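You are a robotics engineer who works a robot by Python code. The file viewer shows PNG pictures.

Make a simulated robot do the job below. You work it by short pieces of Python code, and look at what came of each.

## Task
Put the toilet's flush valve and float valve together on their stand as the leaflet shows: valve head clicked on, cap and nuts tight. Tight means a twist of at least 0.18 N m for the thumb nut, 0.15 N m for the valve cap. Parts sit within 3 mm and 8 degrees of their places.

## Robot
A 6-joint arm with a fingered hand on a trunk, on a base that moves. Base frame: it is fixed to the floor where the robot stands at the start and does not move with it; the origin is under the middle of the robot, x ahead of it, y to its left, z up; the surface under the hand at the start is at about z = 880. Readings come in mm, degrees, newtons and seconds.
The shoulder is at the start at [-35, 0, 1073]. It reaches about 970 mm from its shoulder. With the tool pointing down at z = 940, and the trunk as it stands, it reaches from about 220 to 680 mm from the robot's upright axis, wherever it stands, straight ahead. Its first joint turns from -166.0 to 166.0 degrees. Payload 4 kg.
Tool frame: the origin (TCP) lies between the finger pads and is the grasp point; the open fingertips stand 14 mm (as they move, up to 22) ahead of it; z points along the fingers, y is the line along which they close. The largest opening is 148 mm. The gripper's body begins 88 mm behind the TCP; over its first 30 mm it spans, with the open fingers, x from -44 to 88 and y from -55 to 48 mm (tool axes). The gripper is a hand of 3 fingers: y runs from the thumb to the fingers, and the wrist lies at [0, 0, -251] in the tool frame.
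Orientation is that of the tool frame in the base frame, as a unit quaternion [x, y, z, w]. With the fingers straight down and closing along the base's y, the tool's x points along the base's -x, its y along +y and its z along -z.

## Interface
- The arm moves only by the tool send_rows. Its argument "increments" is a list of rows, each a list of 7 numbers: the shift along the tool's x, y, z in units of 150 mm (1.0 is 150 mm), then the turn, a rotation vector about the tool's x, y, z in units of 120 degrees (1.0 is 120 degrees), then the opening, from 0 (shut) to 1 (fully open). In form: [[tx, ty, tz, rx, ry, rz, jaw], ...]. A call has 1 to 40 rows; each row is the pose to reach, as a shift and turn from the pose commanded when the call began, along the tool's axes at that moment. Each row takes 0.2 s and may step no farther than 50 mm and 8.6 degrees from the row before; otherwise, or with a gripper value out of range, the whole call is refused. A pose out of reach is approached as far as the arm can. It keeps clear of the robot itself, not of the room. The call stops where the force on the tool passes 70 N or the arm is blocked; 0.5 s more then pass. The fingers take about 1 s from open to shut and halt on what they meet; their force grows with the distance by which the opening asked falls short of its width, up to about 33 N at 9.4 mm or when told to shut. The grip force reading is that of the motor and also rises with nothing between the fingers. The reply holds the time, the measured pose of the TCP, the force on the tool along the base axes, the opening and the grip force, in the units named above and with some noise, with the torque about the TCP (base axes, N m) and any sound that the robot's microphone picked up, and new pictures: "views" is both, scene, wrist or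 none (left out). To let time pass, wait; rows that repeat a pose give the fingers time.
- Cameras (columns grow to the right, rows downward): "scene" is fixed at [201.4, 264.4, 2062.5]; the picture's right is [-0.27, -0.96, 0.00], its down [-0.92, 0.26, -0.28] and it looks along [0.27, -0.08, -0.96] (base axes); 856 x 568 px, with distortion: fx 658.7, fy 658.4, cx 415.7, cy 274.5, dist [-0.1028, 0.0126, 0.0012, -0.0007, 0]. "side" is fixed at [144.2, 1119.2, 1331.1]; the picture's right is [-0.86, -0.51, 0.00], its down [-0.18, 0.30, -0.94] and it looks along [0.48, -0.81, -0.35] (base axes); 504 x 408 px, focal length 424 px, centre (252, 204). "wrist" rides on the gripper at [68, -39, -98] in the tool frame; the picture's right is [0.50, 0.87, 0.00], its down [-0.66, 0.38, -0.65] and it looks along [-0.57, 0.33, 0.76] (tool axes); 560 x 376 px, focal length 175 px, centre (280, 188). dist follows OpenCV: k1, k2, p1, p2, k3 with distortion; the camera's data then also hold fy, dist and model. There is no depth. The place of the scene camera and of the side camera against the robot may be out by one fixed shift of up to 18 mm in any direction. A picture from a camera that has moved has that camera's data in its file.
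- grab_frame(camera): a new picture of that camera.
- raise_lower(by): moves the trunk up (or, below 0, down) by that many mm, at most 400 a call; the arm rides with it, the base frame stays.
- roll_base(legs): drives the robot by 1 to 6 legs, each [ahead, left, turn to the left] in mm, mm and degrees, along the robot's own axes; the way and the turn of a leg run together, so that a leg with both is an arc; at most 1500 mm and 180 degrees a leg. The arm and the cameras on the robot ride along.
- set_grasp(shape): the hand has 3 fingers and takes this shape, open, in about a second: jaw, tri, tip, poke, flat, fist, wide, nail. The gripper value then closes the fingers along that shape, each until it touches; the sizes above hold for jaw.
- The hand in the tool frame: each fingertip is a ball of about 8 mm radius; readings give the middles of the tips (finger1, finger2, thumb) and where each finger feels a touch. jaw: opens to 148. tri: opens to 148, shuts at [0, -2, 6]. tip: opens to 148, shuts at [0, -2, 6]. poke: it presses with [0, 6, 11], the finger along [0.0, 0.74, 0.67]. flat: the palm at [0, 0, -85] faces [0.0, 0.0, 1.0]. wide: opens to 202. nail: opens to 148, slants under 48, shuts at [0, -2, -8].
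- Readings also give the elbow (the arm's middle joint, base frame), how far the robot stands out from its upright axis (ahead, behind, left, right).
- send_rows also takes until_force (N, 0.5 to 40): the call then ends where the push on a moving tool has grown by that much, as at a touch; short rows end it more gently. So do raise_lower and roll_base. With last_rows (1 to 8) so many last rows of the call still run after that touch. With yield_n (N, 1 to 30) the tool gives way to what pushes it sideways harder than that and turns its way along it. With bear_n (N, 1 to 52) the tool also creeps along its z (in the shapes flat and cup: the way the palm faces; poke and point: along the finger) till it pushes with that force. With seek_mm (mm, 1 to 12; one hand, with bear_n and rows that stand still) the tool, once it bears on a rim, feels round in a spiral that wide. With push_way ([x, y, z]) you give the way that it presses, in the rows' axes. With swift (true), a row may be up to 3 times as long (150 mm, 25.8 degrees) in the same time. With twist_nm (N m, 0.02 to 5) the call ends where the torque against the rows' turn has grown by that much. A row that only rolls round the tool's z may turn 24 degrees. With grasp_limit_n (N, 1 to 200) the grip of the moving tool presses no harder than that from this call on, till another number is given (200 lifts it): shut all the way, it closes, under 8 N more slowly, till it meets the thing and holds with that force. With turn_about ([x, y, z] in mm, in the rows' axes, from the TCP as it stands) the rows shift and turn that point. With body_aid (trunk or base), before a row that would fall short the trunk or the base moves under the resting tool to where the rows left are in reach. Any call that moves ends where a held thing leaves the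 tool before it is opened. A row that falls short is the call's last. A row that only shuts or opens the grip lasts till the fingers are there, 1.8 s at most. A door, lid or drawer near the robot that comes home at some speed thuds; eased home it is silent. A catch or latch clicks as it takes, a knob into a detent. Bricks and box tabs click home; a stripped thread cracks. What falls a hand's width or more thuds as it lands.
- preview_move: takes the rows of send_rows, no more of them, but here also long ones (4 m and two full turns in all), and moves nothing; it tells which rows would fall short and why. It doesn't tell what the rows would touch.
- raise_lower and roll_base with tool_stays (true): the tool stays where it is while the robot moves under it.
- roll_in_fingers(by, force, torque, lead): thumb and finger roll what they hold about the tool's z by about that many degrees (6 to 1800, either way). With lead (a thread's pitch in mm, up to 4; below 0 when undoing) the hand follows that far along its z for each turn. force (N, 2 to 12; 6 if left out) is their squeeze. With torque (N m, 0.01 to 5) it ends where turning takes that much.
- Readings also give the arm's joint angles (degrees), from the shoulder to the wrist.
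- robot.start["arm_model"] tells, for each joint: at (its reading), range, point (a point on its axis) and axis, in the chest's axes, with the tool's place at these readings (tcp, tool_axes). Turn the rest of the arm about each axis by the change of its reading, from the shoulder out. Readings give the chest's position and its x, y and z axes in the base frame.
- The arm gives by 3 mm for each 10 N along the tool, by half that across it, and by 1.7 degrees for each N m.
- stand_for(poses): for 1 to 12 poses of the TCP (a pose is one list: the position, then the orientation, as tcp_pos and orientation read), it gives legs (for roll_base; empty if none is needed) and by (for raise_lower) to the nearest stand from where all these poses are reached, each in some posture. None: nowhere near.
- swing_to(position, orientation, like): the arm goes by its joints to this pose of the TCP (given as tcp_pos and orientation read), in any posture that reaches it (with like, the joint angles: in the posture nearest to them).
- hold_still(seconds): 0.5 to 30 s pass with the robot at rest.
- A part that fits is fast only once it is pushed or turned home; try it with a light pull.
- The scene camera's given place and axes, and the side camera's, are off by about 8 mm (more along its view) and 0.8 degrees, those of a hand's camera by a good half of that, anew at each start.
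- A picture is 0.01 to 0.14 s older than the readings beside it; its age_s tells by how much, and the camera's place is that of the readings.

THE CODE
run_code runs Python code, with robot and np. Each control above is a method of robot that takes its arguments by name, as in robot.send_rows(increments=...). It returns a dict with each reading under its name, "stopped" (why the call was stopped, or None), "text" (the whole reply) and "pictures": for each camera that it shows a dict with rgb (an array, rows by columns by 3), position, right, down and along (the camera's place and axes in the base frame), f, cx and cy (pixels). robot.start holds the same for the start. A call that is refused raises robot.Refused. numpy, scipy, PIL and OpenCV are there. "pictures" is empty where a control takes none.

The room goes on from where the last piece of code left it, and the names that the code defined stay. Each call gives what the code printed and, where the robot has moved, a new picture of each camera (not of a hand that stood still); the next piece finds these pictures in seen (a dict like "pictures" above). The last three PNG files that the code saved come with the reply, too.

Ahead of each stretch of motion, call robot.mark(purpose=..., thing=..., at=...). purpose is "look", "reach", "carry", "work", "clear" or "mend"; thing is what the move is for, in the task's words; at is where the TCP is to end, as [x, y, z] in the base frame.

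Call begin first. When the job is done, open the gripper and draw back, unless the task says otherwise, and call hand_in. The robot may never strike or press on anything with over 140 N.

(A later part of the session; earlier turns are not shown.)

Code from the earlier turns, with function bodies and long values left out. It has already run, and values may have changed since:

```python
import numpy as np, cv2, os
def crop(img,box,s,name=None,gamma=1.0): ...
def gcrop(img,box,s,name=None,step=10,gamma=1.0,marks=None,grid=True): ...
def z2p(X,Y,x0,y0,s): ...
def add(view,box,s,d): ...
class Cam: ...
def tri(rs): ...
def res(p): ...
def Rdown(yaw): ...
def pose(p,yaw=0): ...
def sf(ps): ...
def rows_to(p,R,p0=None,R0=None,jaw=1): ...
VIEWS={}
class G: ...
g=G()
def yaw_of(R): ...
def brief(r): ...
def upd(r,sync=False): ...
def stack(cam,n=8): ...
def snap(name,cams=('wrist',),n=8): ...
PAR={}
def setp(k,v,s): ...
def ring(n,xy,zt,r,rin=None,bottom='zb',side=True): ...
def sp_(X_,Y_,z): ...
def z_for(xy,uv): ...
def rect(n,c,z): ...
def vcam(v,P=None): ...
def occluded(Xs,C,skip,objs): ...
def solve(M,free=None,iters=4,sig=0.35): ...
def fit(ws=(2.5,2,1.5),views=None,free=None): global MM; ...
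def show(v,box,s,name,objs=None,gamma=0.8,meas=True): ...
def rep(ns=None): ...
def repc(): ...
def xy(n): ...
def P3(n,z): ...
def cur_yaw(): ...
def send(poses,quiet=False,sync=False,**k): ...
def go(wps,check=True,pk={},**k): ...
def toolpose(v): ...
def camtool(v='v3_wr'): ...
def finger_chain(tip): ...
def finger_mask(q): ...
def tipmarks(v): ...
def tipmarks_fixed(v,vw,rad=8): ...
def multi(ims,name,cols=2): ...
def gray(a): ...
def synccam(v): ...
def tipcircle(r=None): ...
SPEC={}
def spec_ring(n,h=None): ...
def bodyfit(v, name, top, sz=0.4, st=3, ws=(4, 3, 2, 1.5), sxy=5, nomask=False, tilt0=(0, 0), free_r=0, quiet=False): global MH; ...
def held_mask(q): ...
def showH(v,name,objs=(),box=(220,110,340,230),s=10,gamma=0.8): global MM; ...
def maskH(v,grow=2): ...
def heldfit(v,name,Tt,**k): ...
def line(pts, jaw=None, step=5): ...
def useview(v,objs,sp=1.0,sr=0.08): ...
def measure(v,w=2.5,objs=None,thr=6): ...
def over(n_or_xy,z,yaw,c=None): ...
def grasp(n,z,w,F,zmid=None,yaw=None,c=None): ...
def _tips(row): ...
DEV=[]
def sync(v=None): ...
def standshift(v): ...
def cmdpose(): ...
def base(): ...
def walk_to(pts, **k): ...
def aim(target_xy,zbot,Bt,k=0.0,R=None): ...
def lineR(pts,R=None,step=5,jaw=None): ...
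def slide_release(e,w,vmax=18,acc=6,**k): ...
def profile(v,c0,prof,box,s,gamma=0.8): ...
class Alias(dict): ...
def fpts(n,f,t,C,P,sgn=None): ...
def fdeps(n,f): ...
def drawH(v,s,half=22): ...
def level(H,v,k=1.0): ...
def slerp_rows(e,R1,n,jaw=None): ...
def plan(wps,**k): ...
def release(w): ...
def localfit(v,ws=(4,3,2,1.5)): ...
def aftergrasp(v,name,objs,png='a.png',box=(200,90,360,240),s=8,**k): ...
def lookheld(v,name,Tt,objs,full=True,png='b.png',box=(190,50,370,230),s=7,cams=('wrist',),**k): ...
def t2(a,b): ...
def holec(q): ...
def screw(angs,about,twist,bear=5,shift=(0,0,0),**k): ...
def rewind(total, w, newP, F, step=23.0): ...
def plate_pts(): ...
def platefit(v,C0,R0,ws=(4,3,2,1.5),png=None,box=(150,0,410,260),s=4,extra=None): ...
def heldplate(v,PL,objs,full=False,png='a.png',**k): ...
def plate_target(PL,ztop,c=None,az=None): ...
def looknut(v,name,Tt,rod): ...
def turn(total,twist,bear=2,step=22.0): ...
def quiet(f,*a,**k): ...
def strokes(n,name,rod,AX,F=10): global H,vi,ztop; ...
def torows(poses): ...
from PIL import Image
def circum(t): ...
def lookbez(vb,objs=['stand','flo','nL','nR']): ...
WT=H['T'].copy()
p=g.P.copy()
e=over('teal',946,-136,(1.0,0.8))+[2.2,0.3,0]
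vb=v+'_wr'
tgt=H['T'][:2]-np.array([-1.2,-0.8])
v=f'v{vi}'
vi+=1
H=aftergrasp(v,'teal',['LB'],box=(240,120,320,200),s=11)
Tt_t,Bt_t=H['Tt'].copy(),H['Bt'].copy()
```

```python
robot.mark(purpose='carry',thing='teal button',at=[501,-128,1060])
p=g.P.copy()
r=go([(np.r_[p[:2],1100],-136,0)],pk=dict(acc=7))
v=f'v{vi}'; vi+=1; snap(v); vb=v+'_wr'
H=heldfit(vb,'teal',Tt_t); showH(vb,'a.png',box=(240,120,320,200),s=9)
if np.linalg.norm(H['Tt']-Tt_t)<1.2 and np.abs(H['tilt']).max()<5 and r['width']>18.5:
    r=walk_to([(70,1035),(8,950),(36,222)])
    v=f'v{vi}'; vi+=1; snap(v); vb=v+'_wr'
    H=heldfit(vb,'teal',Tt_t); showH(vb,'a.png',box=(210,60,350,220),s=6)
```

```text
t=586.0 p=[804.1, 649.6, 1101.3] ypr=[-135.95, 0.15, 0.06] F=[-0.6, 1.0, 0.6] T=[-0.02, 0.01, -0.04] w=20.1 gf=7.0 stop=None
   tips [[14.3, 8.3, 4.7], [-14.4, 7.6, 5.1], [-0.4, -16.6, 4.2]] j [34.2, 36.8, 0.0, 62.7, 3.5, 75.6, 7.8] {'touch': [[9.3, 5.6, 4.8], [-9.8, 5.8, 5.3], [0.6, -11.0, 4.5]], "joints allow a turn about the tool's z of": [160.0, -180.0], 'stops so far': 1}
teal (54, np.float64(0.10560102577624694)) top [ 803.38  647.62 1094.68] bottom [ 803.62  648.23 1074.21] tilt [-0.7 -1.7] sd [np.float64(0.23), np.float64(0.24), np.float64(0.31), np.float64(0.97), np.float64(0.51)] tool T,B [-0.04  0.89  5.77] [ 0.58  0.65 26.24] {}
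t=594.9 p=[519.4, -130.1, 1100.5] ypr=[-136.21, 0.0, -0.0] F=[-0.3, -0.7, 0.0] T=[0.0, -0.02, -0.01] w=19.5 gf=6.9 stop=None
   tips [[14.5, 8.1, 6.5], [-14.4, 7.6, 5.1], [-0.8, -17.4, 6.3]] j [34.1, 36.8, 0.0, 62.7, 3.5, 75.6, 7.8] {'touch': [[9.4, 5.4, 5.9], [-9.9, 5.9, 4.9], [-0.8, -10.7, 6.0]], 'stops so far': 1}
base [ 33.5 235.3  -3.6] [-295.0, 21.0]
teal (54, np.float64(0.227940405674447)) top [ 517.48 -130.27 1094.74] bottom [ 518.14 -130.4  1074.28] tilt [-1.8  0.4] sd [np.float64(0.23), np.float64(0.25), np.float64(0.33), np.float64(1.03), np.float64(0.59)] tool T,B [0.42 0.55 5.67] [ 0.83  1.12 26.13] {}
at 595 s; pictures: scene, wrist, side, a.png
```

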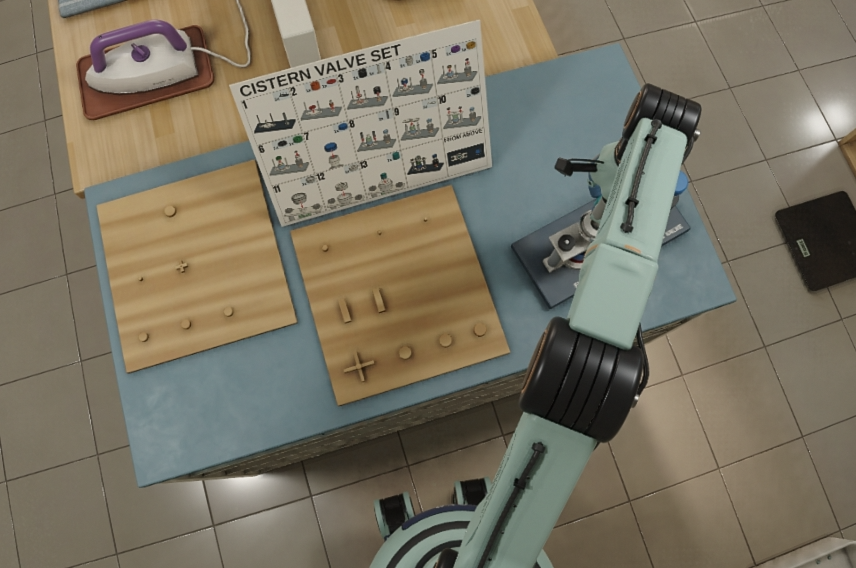

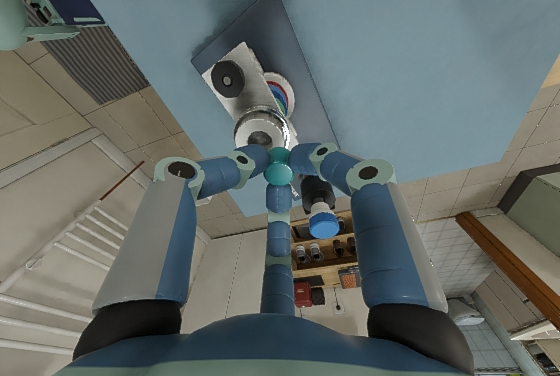

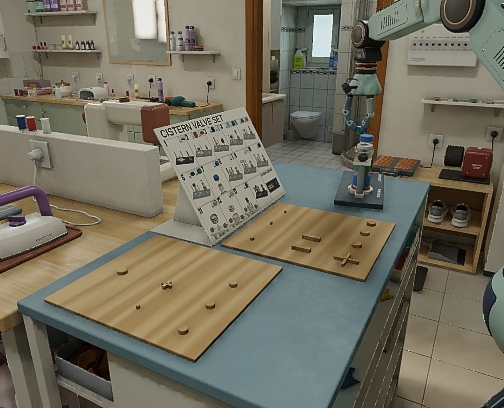

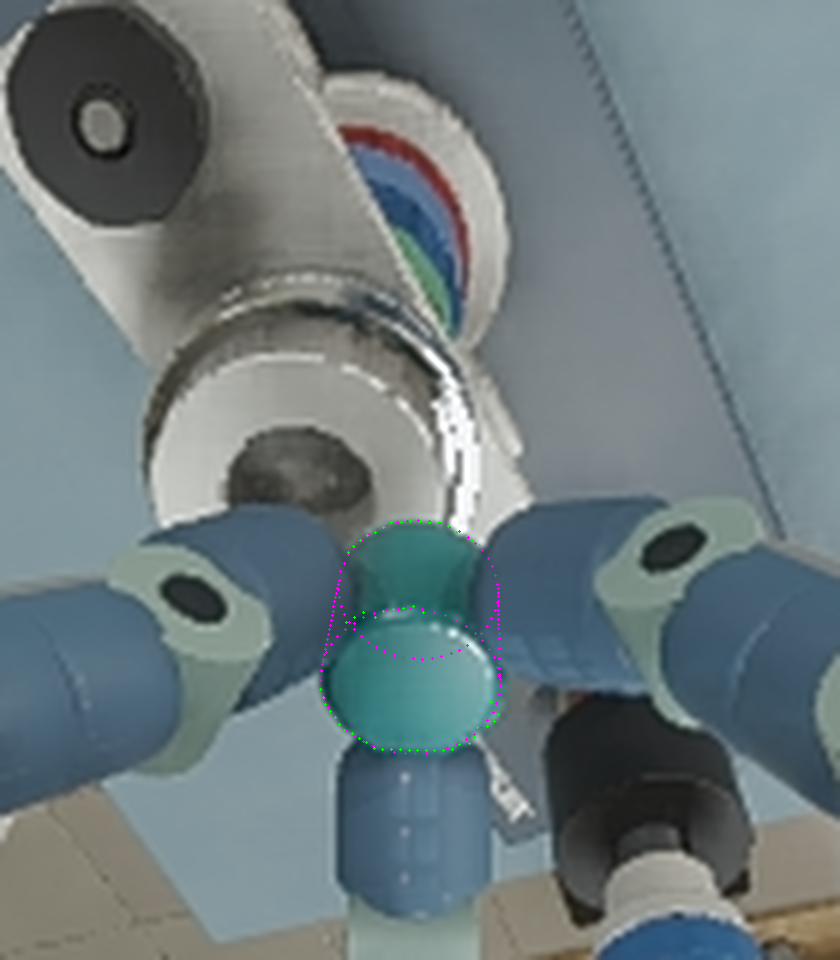

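```python
ring('wrs',(499.95,-127.7),1043.3,22.82,rin=11.57,bottom=None)
objs=['stand','flo','nL','wrs']
useview(vb,objs,sp=4,sr=0.5); maskH(vb); localfit(vb,(6,4,3,2,1.5)); sync(vb)
H=heldfit(vb,'teal',Tt_t); showH(vb,'b.png',objs,box=(200,40,350,220),s=5)
d=DEV[-1][2]
if np.abs(d).max()<6:
    Bt_t=np.array([0.6,0.9,26.15])
    e=aim(xy('wrs'),1053,Bt_t,k=1.0,R=Rdown(-136))+[0,0,0.8]; print(e)
    r=go([(np.r_[e[:2],1090],-136,0,10),(e,-136,0)],pk=dict(vmax=20,acc=6))
    v=f'v{vi}'; vi+=1
    H=lookheld(v,'teal',Tt_t,objs,full=False,png=None,cams=('wrist','side')); vb=v+'_wr'
    showH(vb,'a.png',objs,box=(230,100,330,200),s=9)
```

```text
fit 6 (211, np.float64(0.40635625227836153)); fit 4 (212, np.float64(0.3608712108991764)); fit 3 (211, np.float64(0.3371973942313922)); fit 2 (207, np.float64(0.24898201079948362)); fit 1.5 (196, np.float64(0.23948989312510996)); 
cmd [ 519.9  -129.36 1100.62] [-1.3621e+02  1.0000e-01  4.0000e-02] actual-cmd [-2.55 -1.64 -0.48] [ 0.04  0.08 -0.04]
teal (55, np.float64(0.23548678533632428)) top [ 518.02 -131.1  1094.47] bottom [ 518.64 -131.23 1074.  ] tilt [-1.7  0.4] sd [np.float64(0.23), np.float64(0.25), np.float64(0.33), np.float64(1.03), np.float64(0.59)] tool T,B [0.43 0.55 5.67] [ 0.83  1.11 26.13] {}
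[ 501.44436869 -125.82591833 1079.95      ]
t=596.2 p=[500.9, -124.4, 1080.7] ypr=[-136.21, 0.0, -0.0] F=[0.6, -0.3, -0.4] T=[0.0, 0.03, -0.01] w=19.5 gf=6.9 stop=None
   tips [[14.5, 8.1, 6.5], [-14.4, 7.6, 5.1], [-0.8, -17.4, 6.3]] j [34.9, 34.4, 0.0, 70.4, 3.7, 70.4, 6.7] {'touch': [[8.9, 6.1, 6.3], [-9.7, 6.1, 4.7], [-0.2, -11.2, 5.4]], "joints allow a turn about the tool's z of": [160.0, -180.0], 'stops so far': 1}
fit 4 (180, np.float64(0.3003838060065025)); fit 3 (185, np.float64(0.30234383603449033)); fit 2 (171, np.float64(0.22285625809754916)); fit 1.5 (160, np.float64(0.20858540881092058)); 
cmd [ 501.35 -125.79 1080.24] [-1.36e+02  1.00e-02  1.00e-02] actual-cmd [-2.65 -0.4   0.43] [-0.2   0.13 -0.05]
teal (55, np.float64(0.27833218311682495)) top [ 499.71 -126.3  1075.25] bottom [ 499.44 -125.83 1054.78] tilt [ 0.7 -1.3] sd [np.float64(0.21), np.float64(0.27), np.float64(0.33), np.float64(1.04), np.float64(0.69)] tool T,B [0.67 0.78 5.41] [ 0.85  0.29 25.88] {}
at 596 s; pictures: scene, wrist, side, b.png, a.png
```

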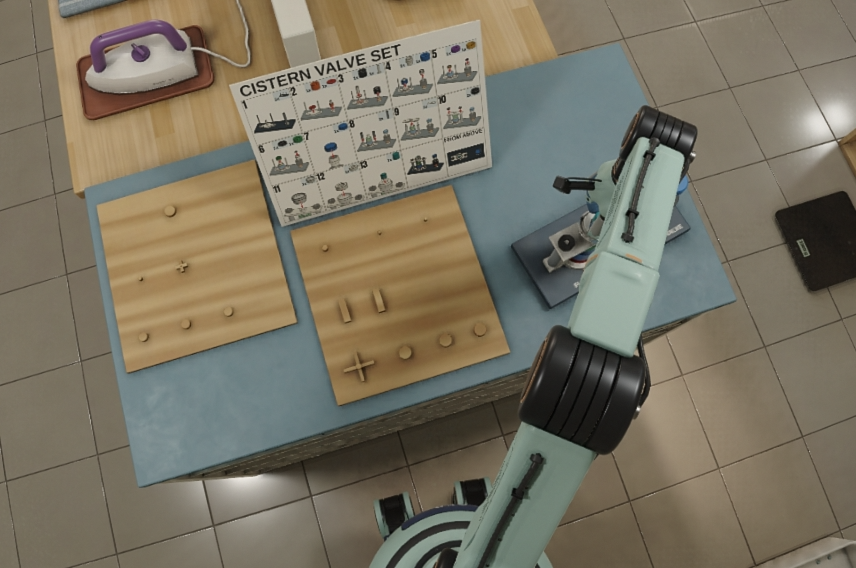

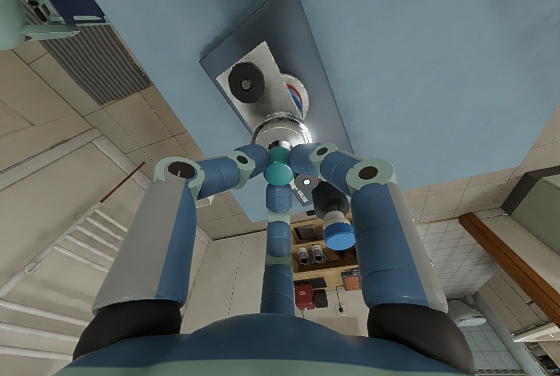

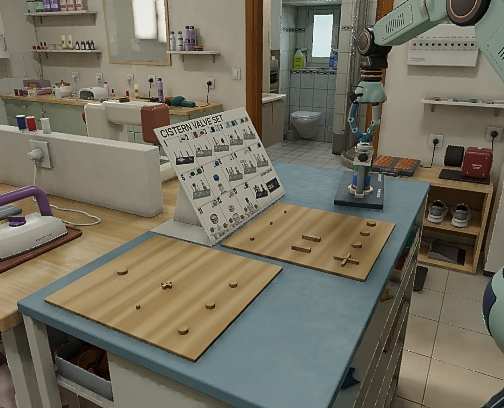

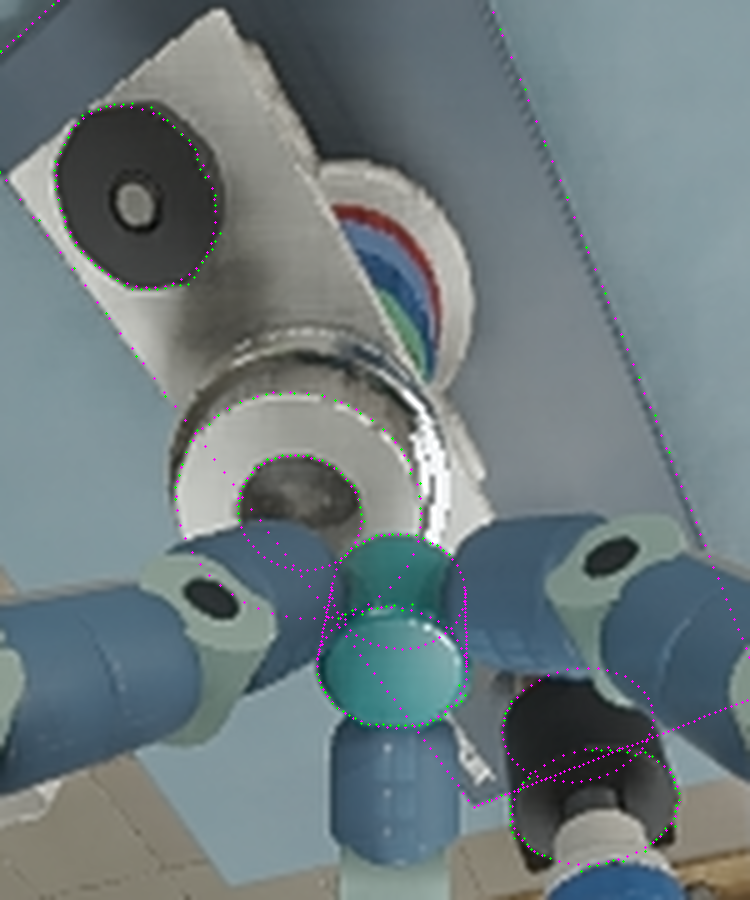

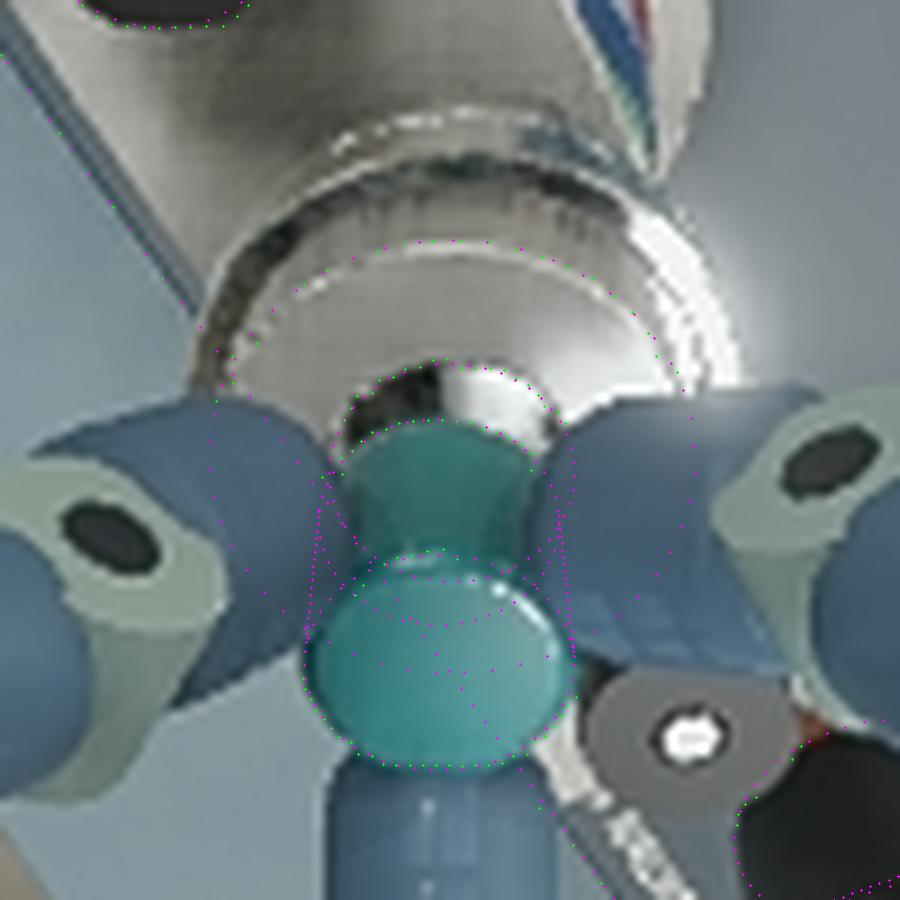

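```python
p=g.P.copy(); e=p+np.r_[0.5,-1.3,-7.8]
r=go([(e,-136,0)],pk=dict(vmax=5,acc=3,vend=1.5))
v=f'v{vi}'; vi+=1
H=lookheld(v,'teal',Tt_t,objs,full=False,png=None); vb=v+'_wr'
showH(vb,'a.png',objs,box=(230,100,330,200),s=9)
```

```text
t=597.3 p=[501.9, -125.1, 1073.2] ypr=[-136.21, 0.0, -0.0] F=[-0.8, -0.3, 0.1] T=[-0.02, 0.0, 0.0] w=19.5 gf=7.2 stop=None
   tips [[14.5, 8.1, 6.5], [-14.4, 7.6, 5.1], [-0.8, -17.4, 6.3]] j [34.8, 34.7, 0.0, 71.2, 3.7, 69.3, 6.7] {'touch': [[9.2, 5.9, 6.1], [-10.1, 6.4, 5.7], [-0.2, -10.8, 6.3]], "joints allow a turn about the tool's z of": [160.0, -170.0], 'stops so far': 1}
fit 4 (158, np.float64(0.3988546192610271)); fit 3 (154, np.float64(0.3212053014769405)); fit 2 (142, np.float64(0.24399411299097212)); fit 1.5 (138, np.float64(0.23886177117272234)); 
cmd [ 501.84 -127.25 1072.2 ] [-1.36e+02 -1.00e-02  0.00e+00] actual-cmd [-3.42  1.06  0.18] [-0.23  0.13  0.03]
teal (54, np.float64(0.21521686354416736)) top [ 499.42 -126.26 1066.9 ] bottom [ 499.32 -126.21 1046.43] tilt [ 0.3 -0.2] sd [np.float64(0.21), np.float64(0.25), np.float64(0.33), np.float64(1.01), np.float64(0.63)] tool T,B [0.68 0.75 5.47] [ 0.66  0.68 25.95] {}
at 597 s; pictures: scene, wrist, side, a.png
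```

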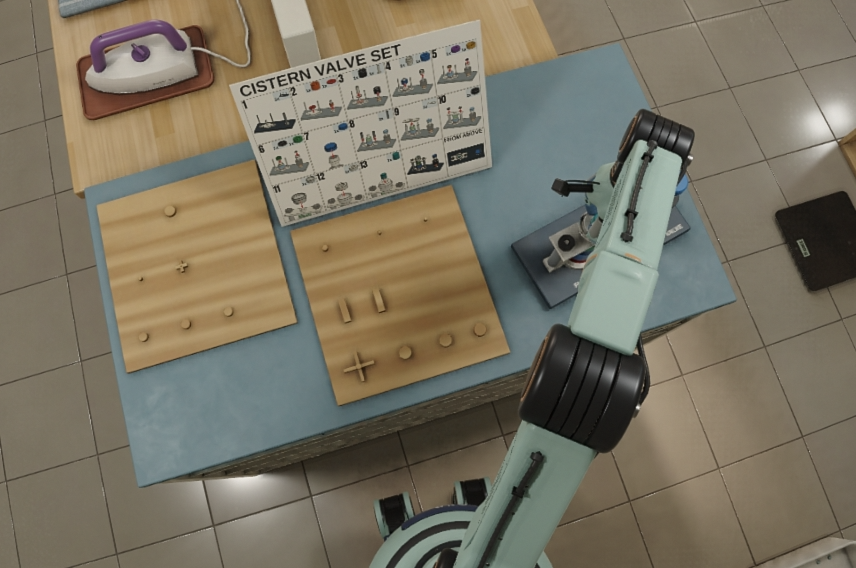

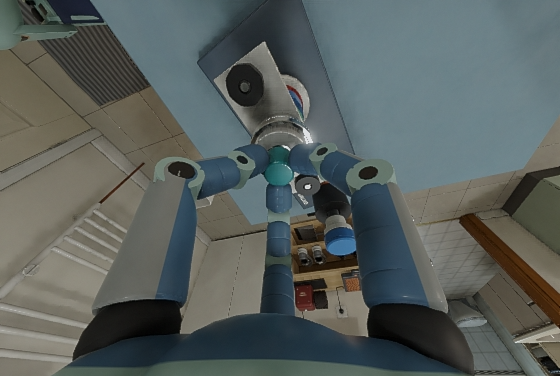

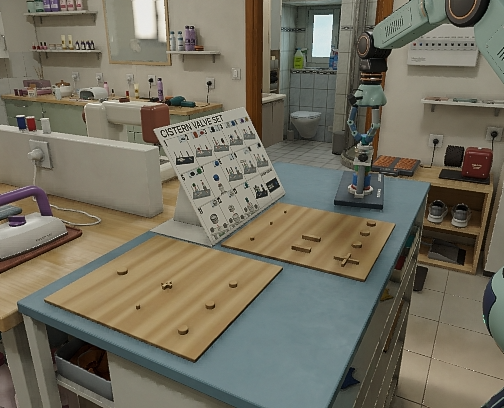

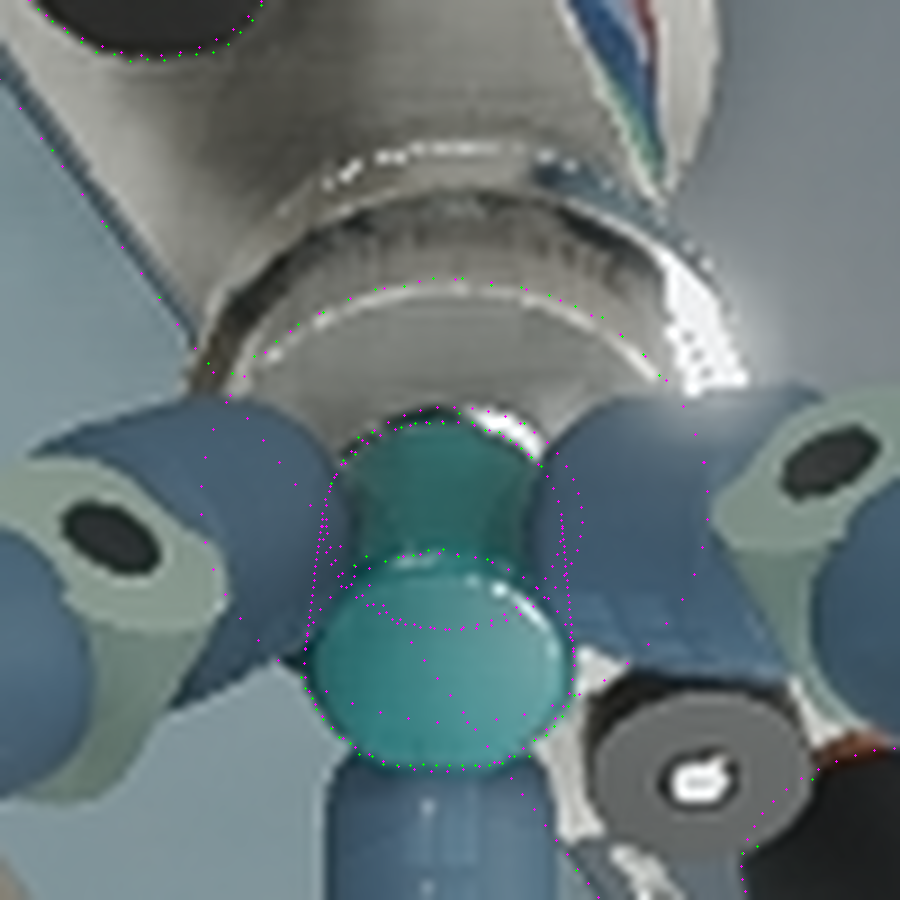

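```python
p=g.P.copy(); e=p+np.r_[0.7,-1.6,-1.0]
r=send([(e,Rdown(-136),0,-136)])
v=f'v{vi}'; vi+=1
H=lookheld(v,'teal',Tt_t,objs,full=False,png=None); vb=v+'_wr'
showH(vb,'b.png',objs,box=(230,100,330,200),s=7)
err=xy('wrs')-H['B'][:2]; print('err',err)
if np.linalg.norm(err)<0.9:
    p=g.P.copy(); e=p+np.r_[err*0.7,-2]
    dz=(H['B'][2]-1043.3)+9.0
    r=send(lineR([e,np.r_[e[:2],p[2]-dz]],step=2),until_force=2.0)
    v=f'v{vi}'; vi+=1
    snap(v); vb=v+'_wr'; useview(vb,objs); heldfit(vb,'teal',Tt_t,quiet=True); maskH(vb); localfit(vb); sync(vb)
    SPEC['ttop']=dict(F=[('circ',0,10.6,'all')],h=20.5)
    H=heldfit(vb,'ttop',Tt_t,st=0.3); showH(vb,'a.png',objs,box=(230,100,330,200),s=9)
```

```text
t=597.9 p=[501.1, -127.5, 1072.1] ypr=[-136.21, 0.0, -0.0] F=[0.0, -0.9, 0.3] T=[-0.02, -0.03, -0.01] w=19.5 gf=7.2 stop=None
   tips [[14.5, 8.1, 6.5], [-14.4, 7.6, 5.1], [-0.8, -17.4, 6.3]] j [34.9, 35.2, 0.0, 70.6, 3.7, 69.3, 6.6] {'touch': [[8.5, 6.4, 6.4], [-10.3, 6.2, 5.4], [-0.2, -11.4, 6.0]], "joints allow a turn about the tool's z of": [160.0, -170.0], 'stops so far': 1}
fit 4 (173, np.float64(0.4143042555086079)); fit 3 (168, np.float64(0.2897783344775159)); fit 2 (157, np.float64(0.2505026202863411)); fit 1.5 (153, np.float64(0.24026188943016646)); 
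cmd [ 502.56 -128.58 1071.27] [-1.36e+02  1.00e-02  0.00e+00] actual-cmd [-2.78  0.5  -0.03] [-0.22  0.11 -0.01]
teal (55, np.float64(0.265370282720295)) top [ 500.82 -128.13 1065.78] bottom [ 500.45 -127.77 1045.31] tilt [ 1.1 -1. ] sd [np.float64(0.21), np.float64(0.25), np.float64(0.33), np.float64(1.02), np.float64(0.6)] tool T,B [0.73 0.76 5.46] [ 0.74  0.26 25.93] {}
err [-0.49571841  0.06950428]
t=599.7 p=[504.4, -127.4, 1060.9] ypr=[-136.21, 0.0, -0.0] F=[0.9, 0.4, 0.5] T=[0.0, -0.06, 0.0] w=19.6 gf=6.8 stop=None
   tips [[14.5, 8.2, 5.5], [-15.2, 8.6, 4.5], [0.5, -16.3, 4.3]] j [34.8, 35.8, 0.0, 71.2, 3.7, 68.1, 6.6] {'touch': [[10.5, 6.1, 6.6], [-10.6, 5.9, 5.5], [0.0, -10.7, 5.3]], "joints allow a turn about the tool's z of": [160.0, -170.0], 'stops so far': 1}
fit 4 (162, np.float64(0.592981604570943)); fit 3 (157, np.float64(0.3832267058136156)); fit 2 (149, np.float64(0.29713007367877836)); fit 1.5 (146, np.float64(0.2880965828647011)); 
cmd [ 502.37 -128.59 1060.28] [-136.    0.   -0.] actual-cmd [-2.1  -0.19  0.42] [-0.17  0.04 -0.  ]
ttop (35, np.float64(0.26642269331775703)) top [ 501.16 -129.1  1055.1 ] bottom [ 501.16 -129.11 1034.6 ] tilt [0. 0.] sd [np.float64(0.18), np.float64(0.29), np.float64(0.37), np.float64(0.3), np.float64(0.29)] tool T,B [0.43 0.85 5.6 ] [ 0.44  0.86 26.1 ] {}
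at 600 s; pictures: scene, wrist, side, b.png, a.png
```

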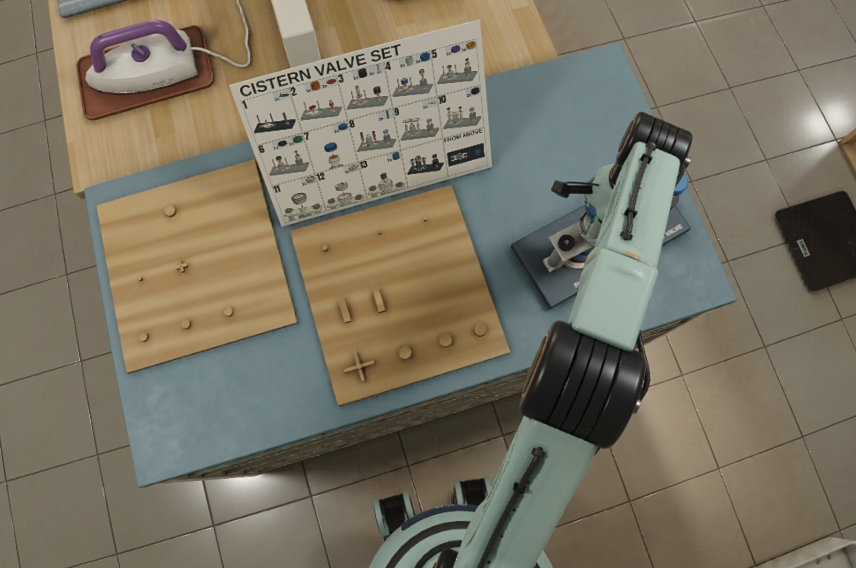

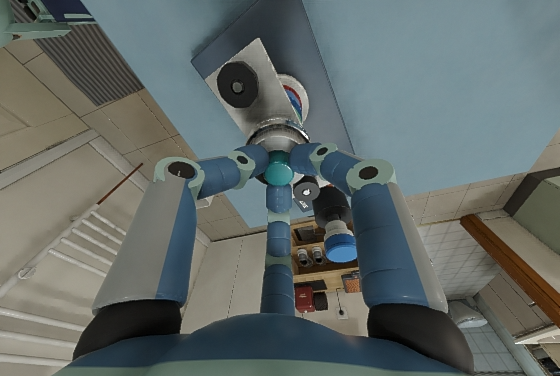

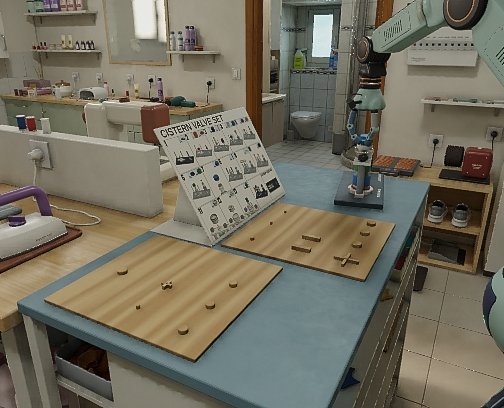

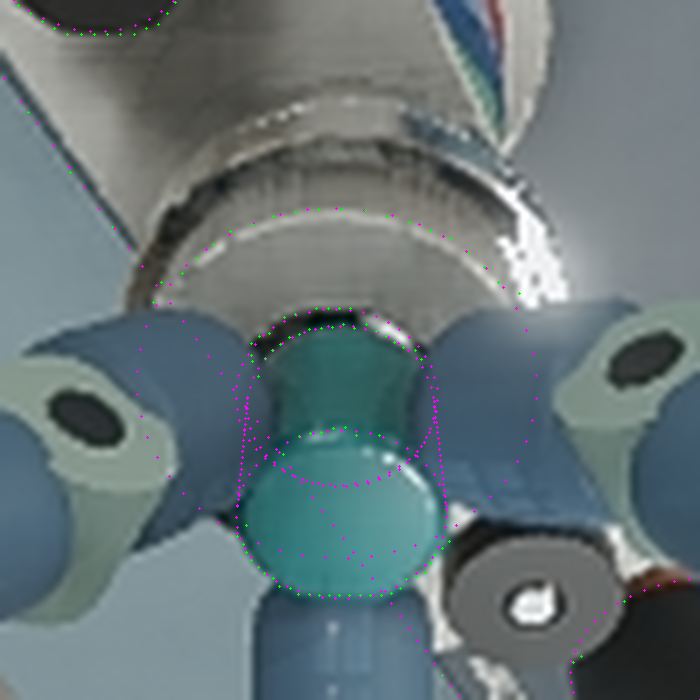

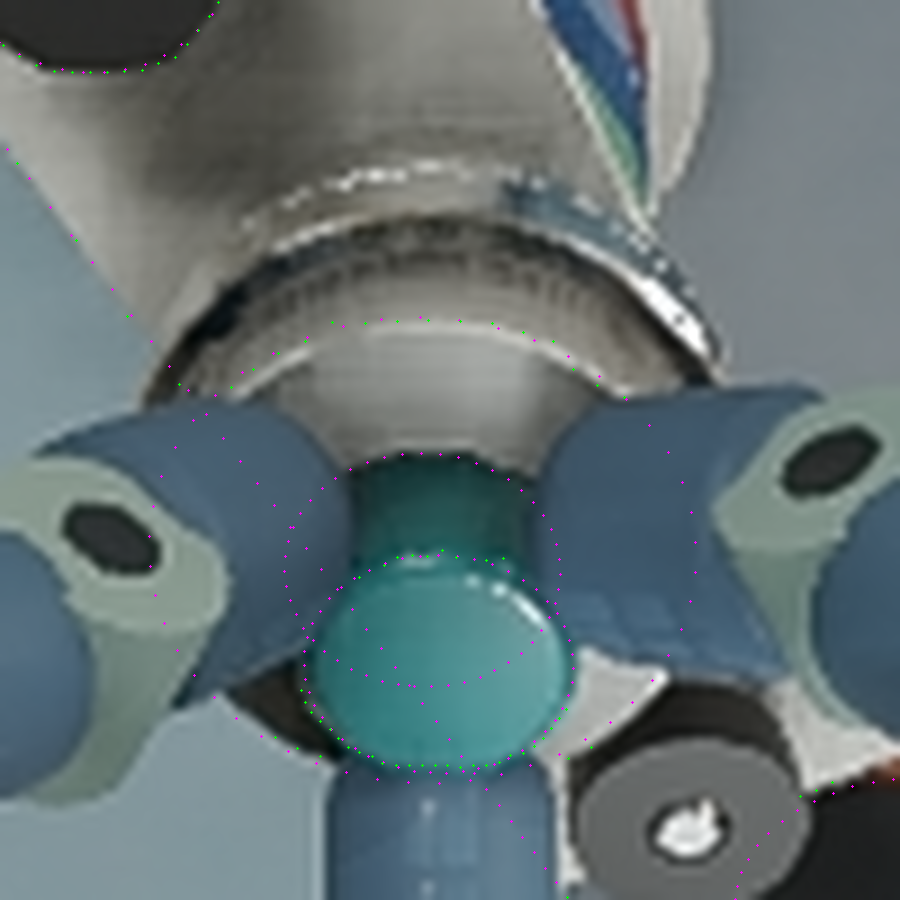

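```python
robot.mark(purpose='clear',thing='teal button',at=[float(g.P[0]),float(g.P[1]),float(g.P[2])])
r=release(36)
v=f'v{vi}'; vi+=1
snap(v); vb=v+'_wr'; useview(vb,['stand','flo','nL','nR'])
H=bodyfit(vb,'ttop',np.array([500.5,-128.3,1046.3]),st=0.3,sz=3,quiet=True); maskH(vb,25); localfit(vb); sync(vb)
H=bodyfit(vb,'ttop',np.array([500.5,-128.3,1046.3]),st=0.3,sz=3); showH(vb,'a.png',objs,box=(230,100,330,200),s=9)
H2=bodyfit(vb,'wtop',np.array([500.2,-128,1043.3]),st=1,sz=1)
```

```text
t=601.0 p=[503.8, -129.1, 1060.8] ypr=[-136.21, 0.0, -0.0] F=[-1.3, 0.4, 0.5] T=[0.01, -0.01, 0.02] w=38.3 gf=0.1 stop=None
   tips [[22.8, 12.9, 5.9], [-23.5, 13.9, 6.0], [-0.2, -25.8, 6.0]] j [34.8, 35.8, 0.0, 71.2, 3.7, 68.1, 6.6] {'mean force': [-0.14, 0.11, 1.21], "joints allow a turn about the tool's z of": [160.0, -170.0], 'stops so far': 1}
fit 4 (173, np.float64(0.3745656770540421)); fit 3 (174, np.float64(0.2933377874115528)); fit 2 (167, np.float64(0.24601871810218545)); fit 1.5 (163, np.float64(0.23997495174172911)); 
cmd [ 502.22 -128.64 1060.26] [-1.36e+02 -0.00e+00 -1.00e-02] actual-cmd [-1.96 -0.23 -0.37] [-0.24  0.06  0.02]
ttop (53, np.float64(0.1946832934330481)) top [ 501.6  -127.42 1048.72] bottom [ 501.59 -127.42 1028.22] tilt [ 0. -0.] sd [np.float64(0.2), np.float64(0.47), np.float64(0.73), np.float64(0.29), np.float64(0.3)] tool T,B [ 1.98 -0.11 11.17] [ 1.99 -0.1  31.67] {}
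wtop (81, np.float64(0.34483648150721946)) top [ 501.4  -128.39 1043.65] bottom [ 501.5  -128.43 1026.45] tilt [-0.3  0.1] sd [np.float64(0.14), np.float64(0.35), np.float64(0.56), np.float64(0.59), np.float64(0.63)] tool T,B [ 1.17  0.46 16.24] [ 1.22  0.56 33.44] {}
at 601 s; pictures: scene, wrist, side, a.png
```

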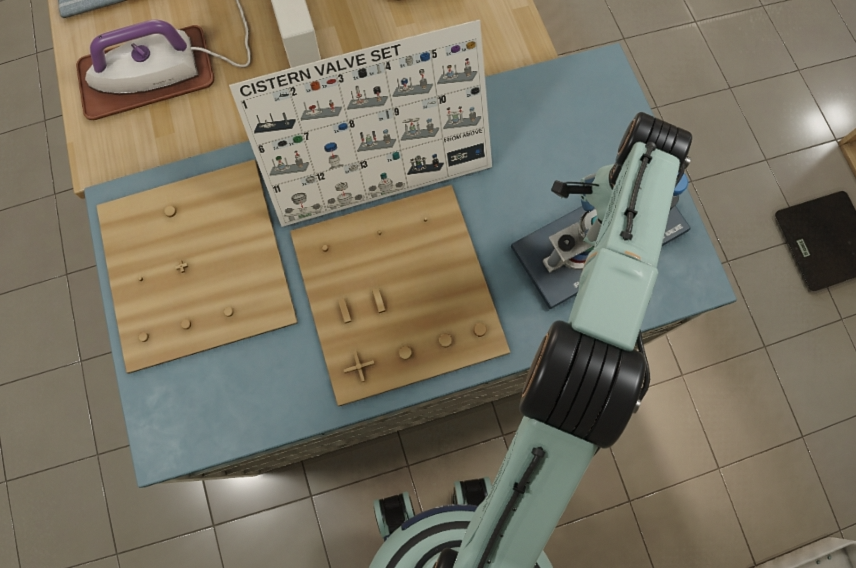

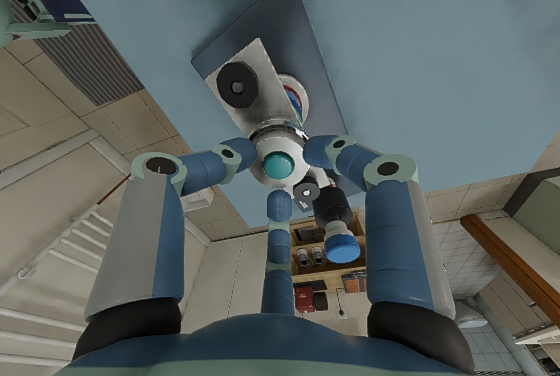

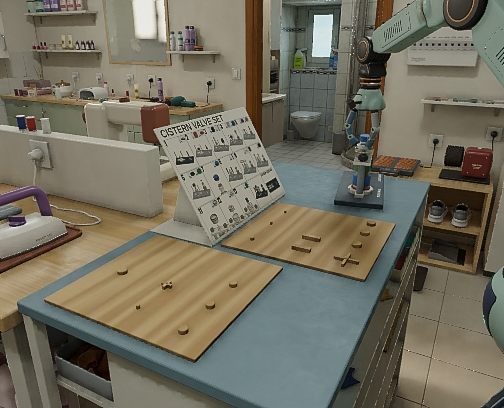

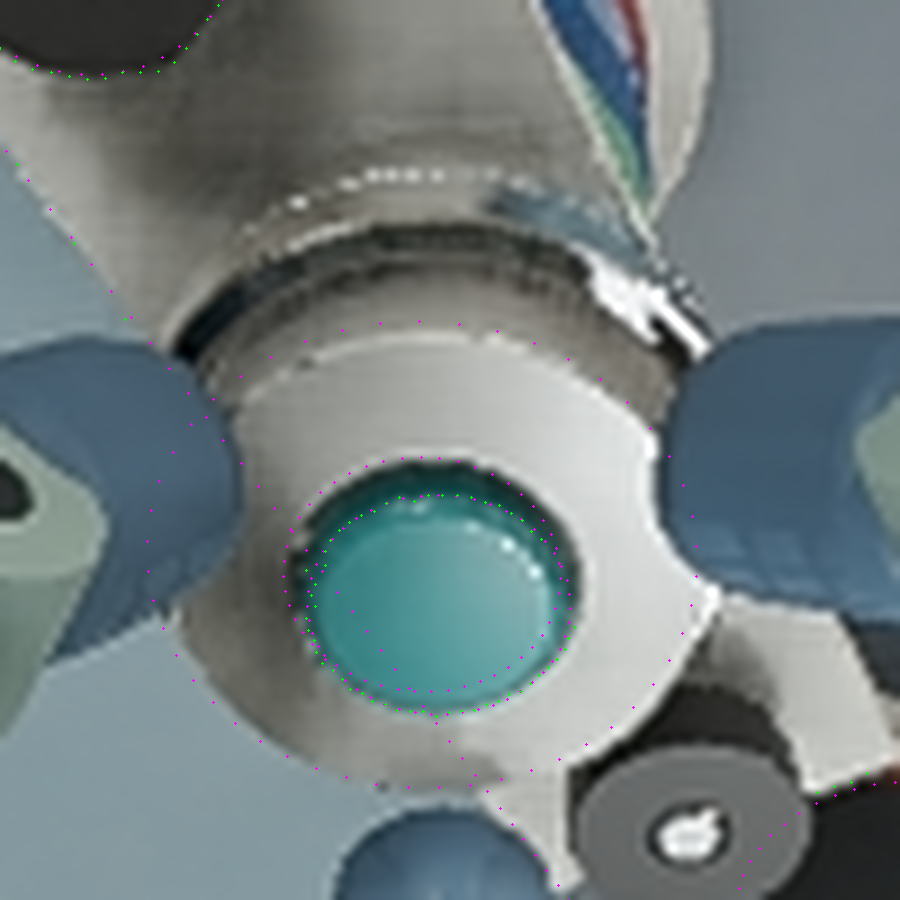

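```python
p=g.P.copy(); e=np.array([440,60,1130.])
robot.mark(purpose='clear',thing='flush valve and float valve',at=[float(x) for x in e])
r=go([(np.r_[p[:2],1125],-136,44,40),(e,-136,110)],pk=dict(acc=8))
v=f'v{vi}'; vi+=1; snap(v,('wrist','scene','side')); vb=v+'_wr'; vfin=v
gcrop(VIEWS[v+'_sc']['rgb'],(505,160,705,320),6,'a.png',grid=False)
gcrop(VIEWS[v+'_si']['rgb'],(325,125,400,215),11,'b.png',grid=False,gamma=0.9)
c=vcam(vb); u=c.proj(np.array([[510,-180,970.]]))[0].astype(int); print(u)
gcrop(VIEWS[vb]['rgb'],(u[0]-60,u[1]-60,u[0]+60,u[1]+60),8,'c.png',grid=False,gamma=0.8)
```

```text
t=603.7 p=[438.6, 57.6, 1130.0] ypr=[-136.21, 0.11, -0.04] F=[0.1, 0.5, 0.7] T=[0.01, -0.01, 0.02] w=109.2 gf=0.1 stop=None
   tips [[55.5, 30.3, 6.1], [-55.2, 31.4, 6.0], [1.0, -64.1, 6.0]] j [21.0, 8.9, 0.0, 101.9, 2.4, 63.7, 20.7] {"joints allow a turn about the tool's z of": [150.0, -190.0], 'stops so far': 1}
[343 208]
at 604 s; pictures: scene, wrist, side, a.png, b.png, c.png
```

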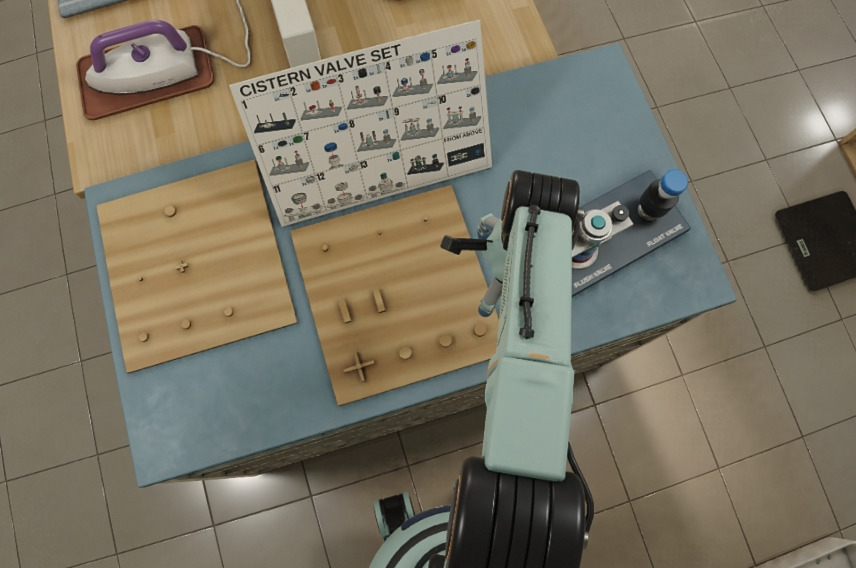

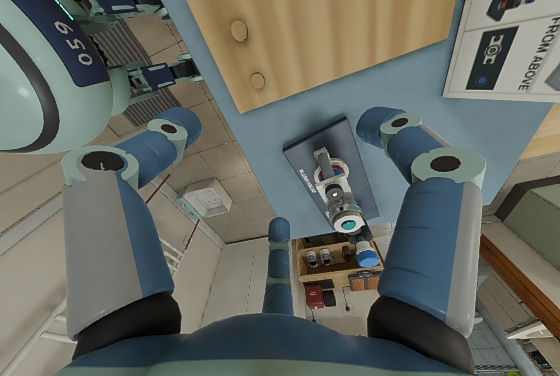

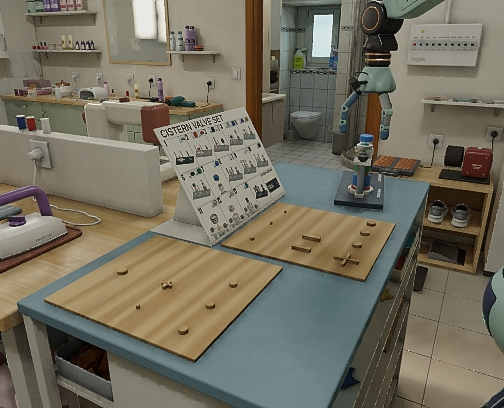

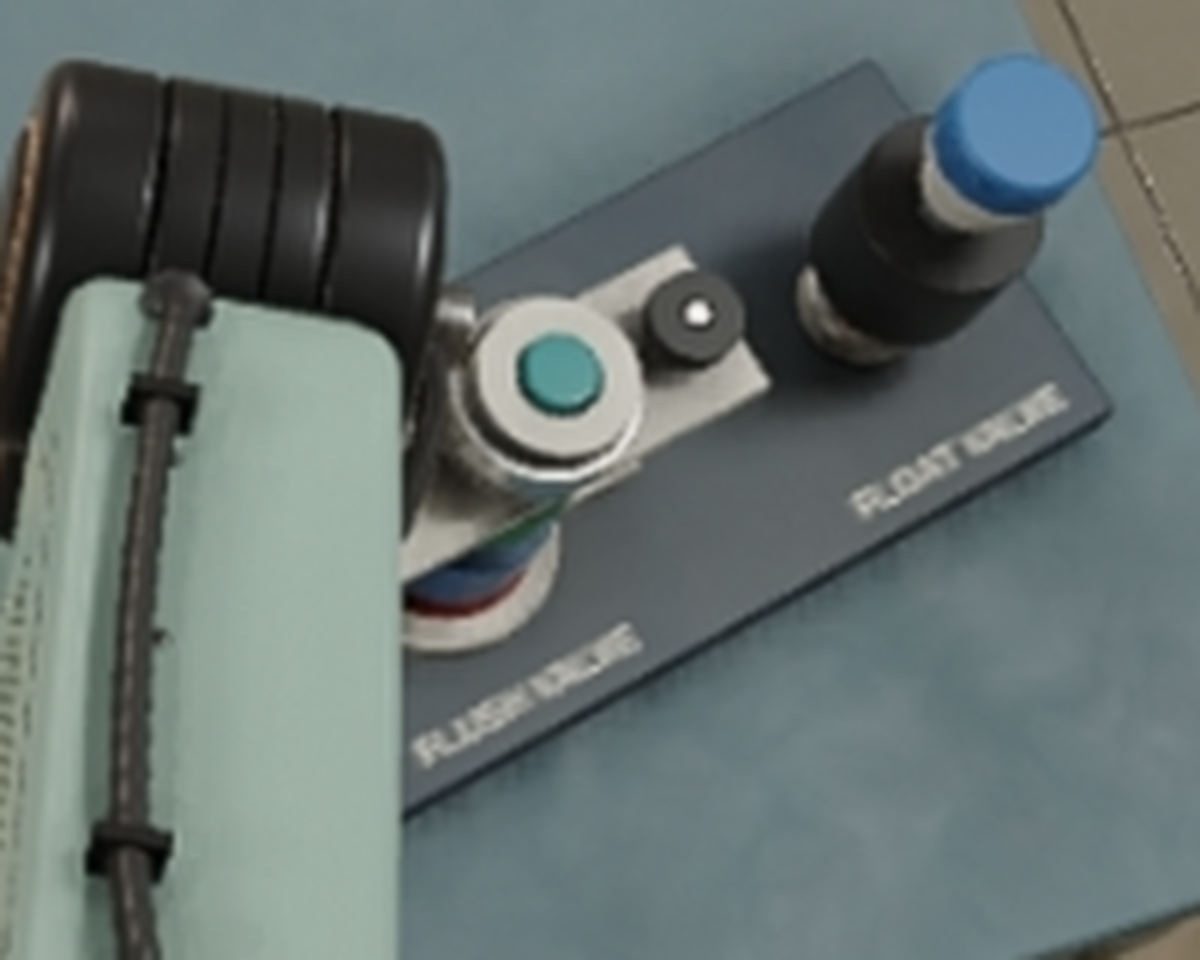

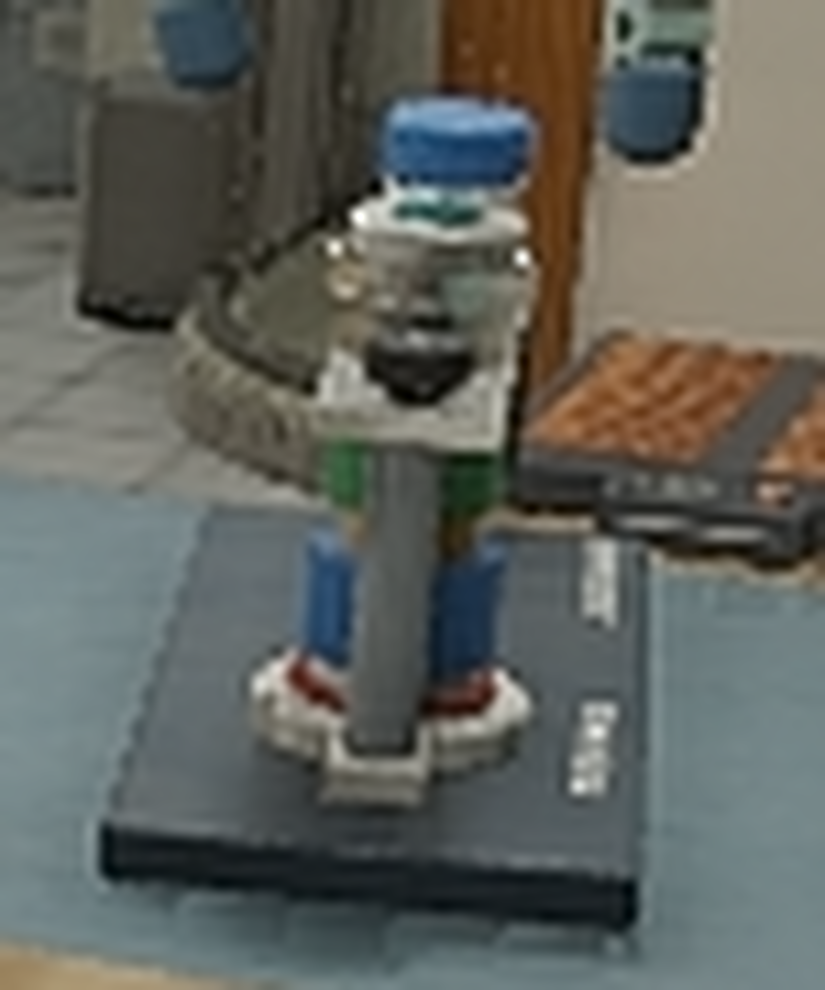

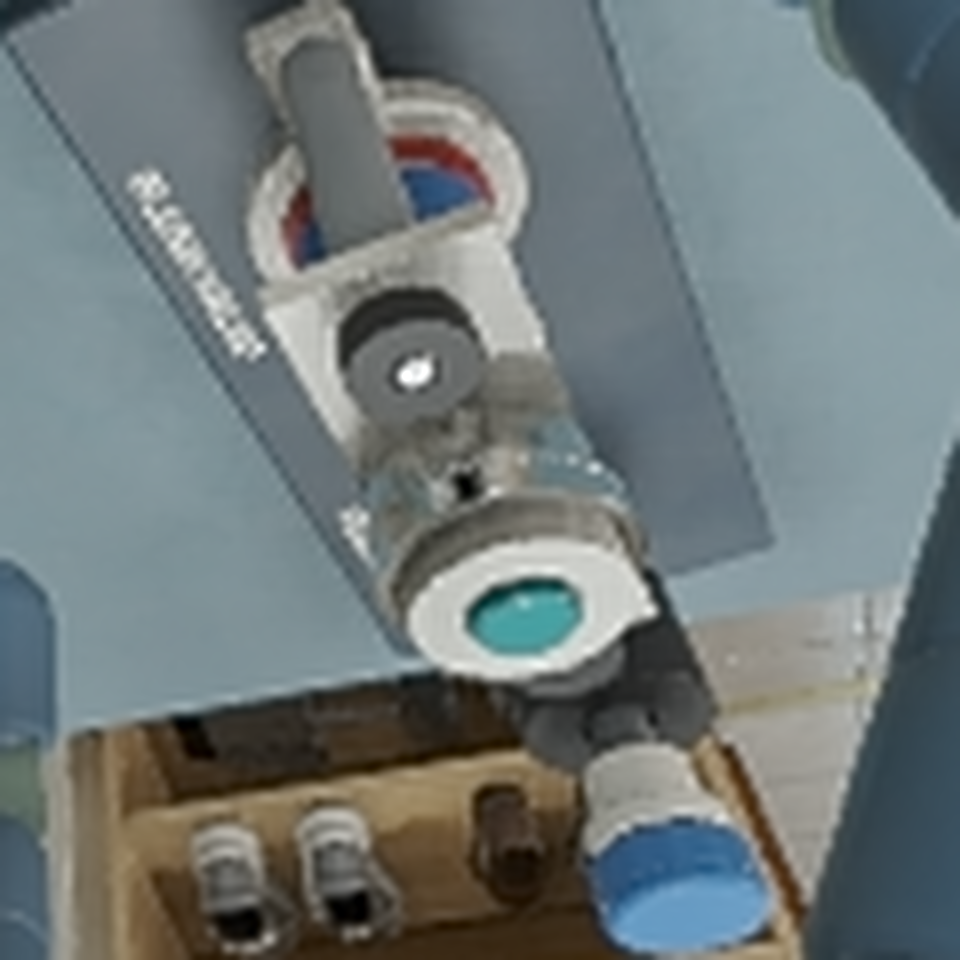

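```python
a=VIEWS['v0_sc']['rgb'].astype(float); b=VIEWS[vfin+'_sc']['rgb'].astype(float)
b2=b*(np.median(a)/np.median(b)); d=np.clip(np.abs(a-b2).max(2)*3,0,255).astype('uint8')
multi([Image.fromarray(np.clip(a,0,255).astype('uint8')),Image.fromarray(d).convert('RGB')],'a.png')
gcrop(b,(275,130,495,230),7,'b.png',grid=False,gamma=1.2)
# best wrist views of the leaflet's lower right panels
Pq=np.array([[735,120,935.]]); L=[]
for k,q in VIEWS.items():
    if k.endswith('wr'):
        c=vcam(k); dd=(Pq[0]-c.C); z=dd@c.R[2]
        if z>30:
            u=c.proj(Pq)[0]
            if 20<u[0]<540 and 20<u[1]<356: L.append((round(np.linalg.norm(dd)),k,u.round().tolist()))
print(sorted(L)[:8])
ims=[]
for _,k,u in sorted(L)[:4]:
    x0=int(np.clip(u[0]-80,0,400)); y0=int(np.clip(u[1]-70,0,236)); ims.append(gcrop(VIEWS[k]['rgb'],(x0,y0,x0+160,y0+140),5,None,grid=False))
multi(ims,'c.png')
```

```text
[(175, 'v76_wr', [393.0, 202.0]), (175, 'v77_wr', [393.0, 202.0]), (210, 'v46_wr', [396.0, 283.0]), (215, 'v75_wr', [371.0, 162.0]), (231, 'v45_wr', [376.0, 238.0]), (235, 'v84_wr', [226.0, 257.0]), (236, 'v83_wr', [227.0, 258.0]), (265, 'v82_wr', [234.0, 220.0])]
at 604 s; pictures: a.png, b.png, c.png
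```

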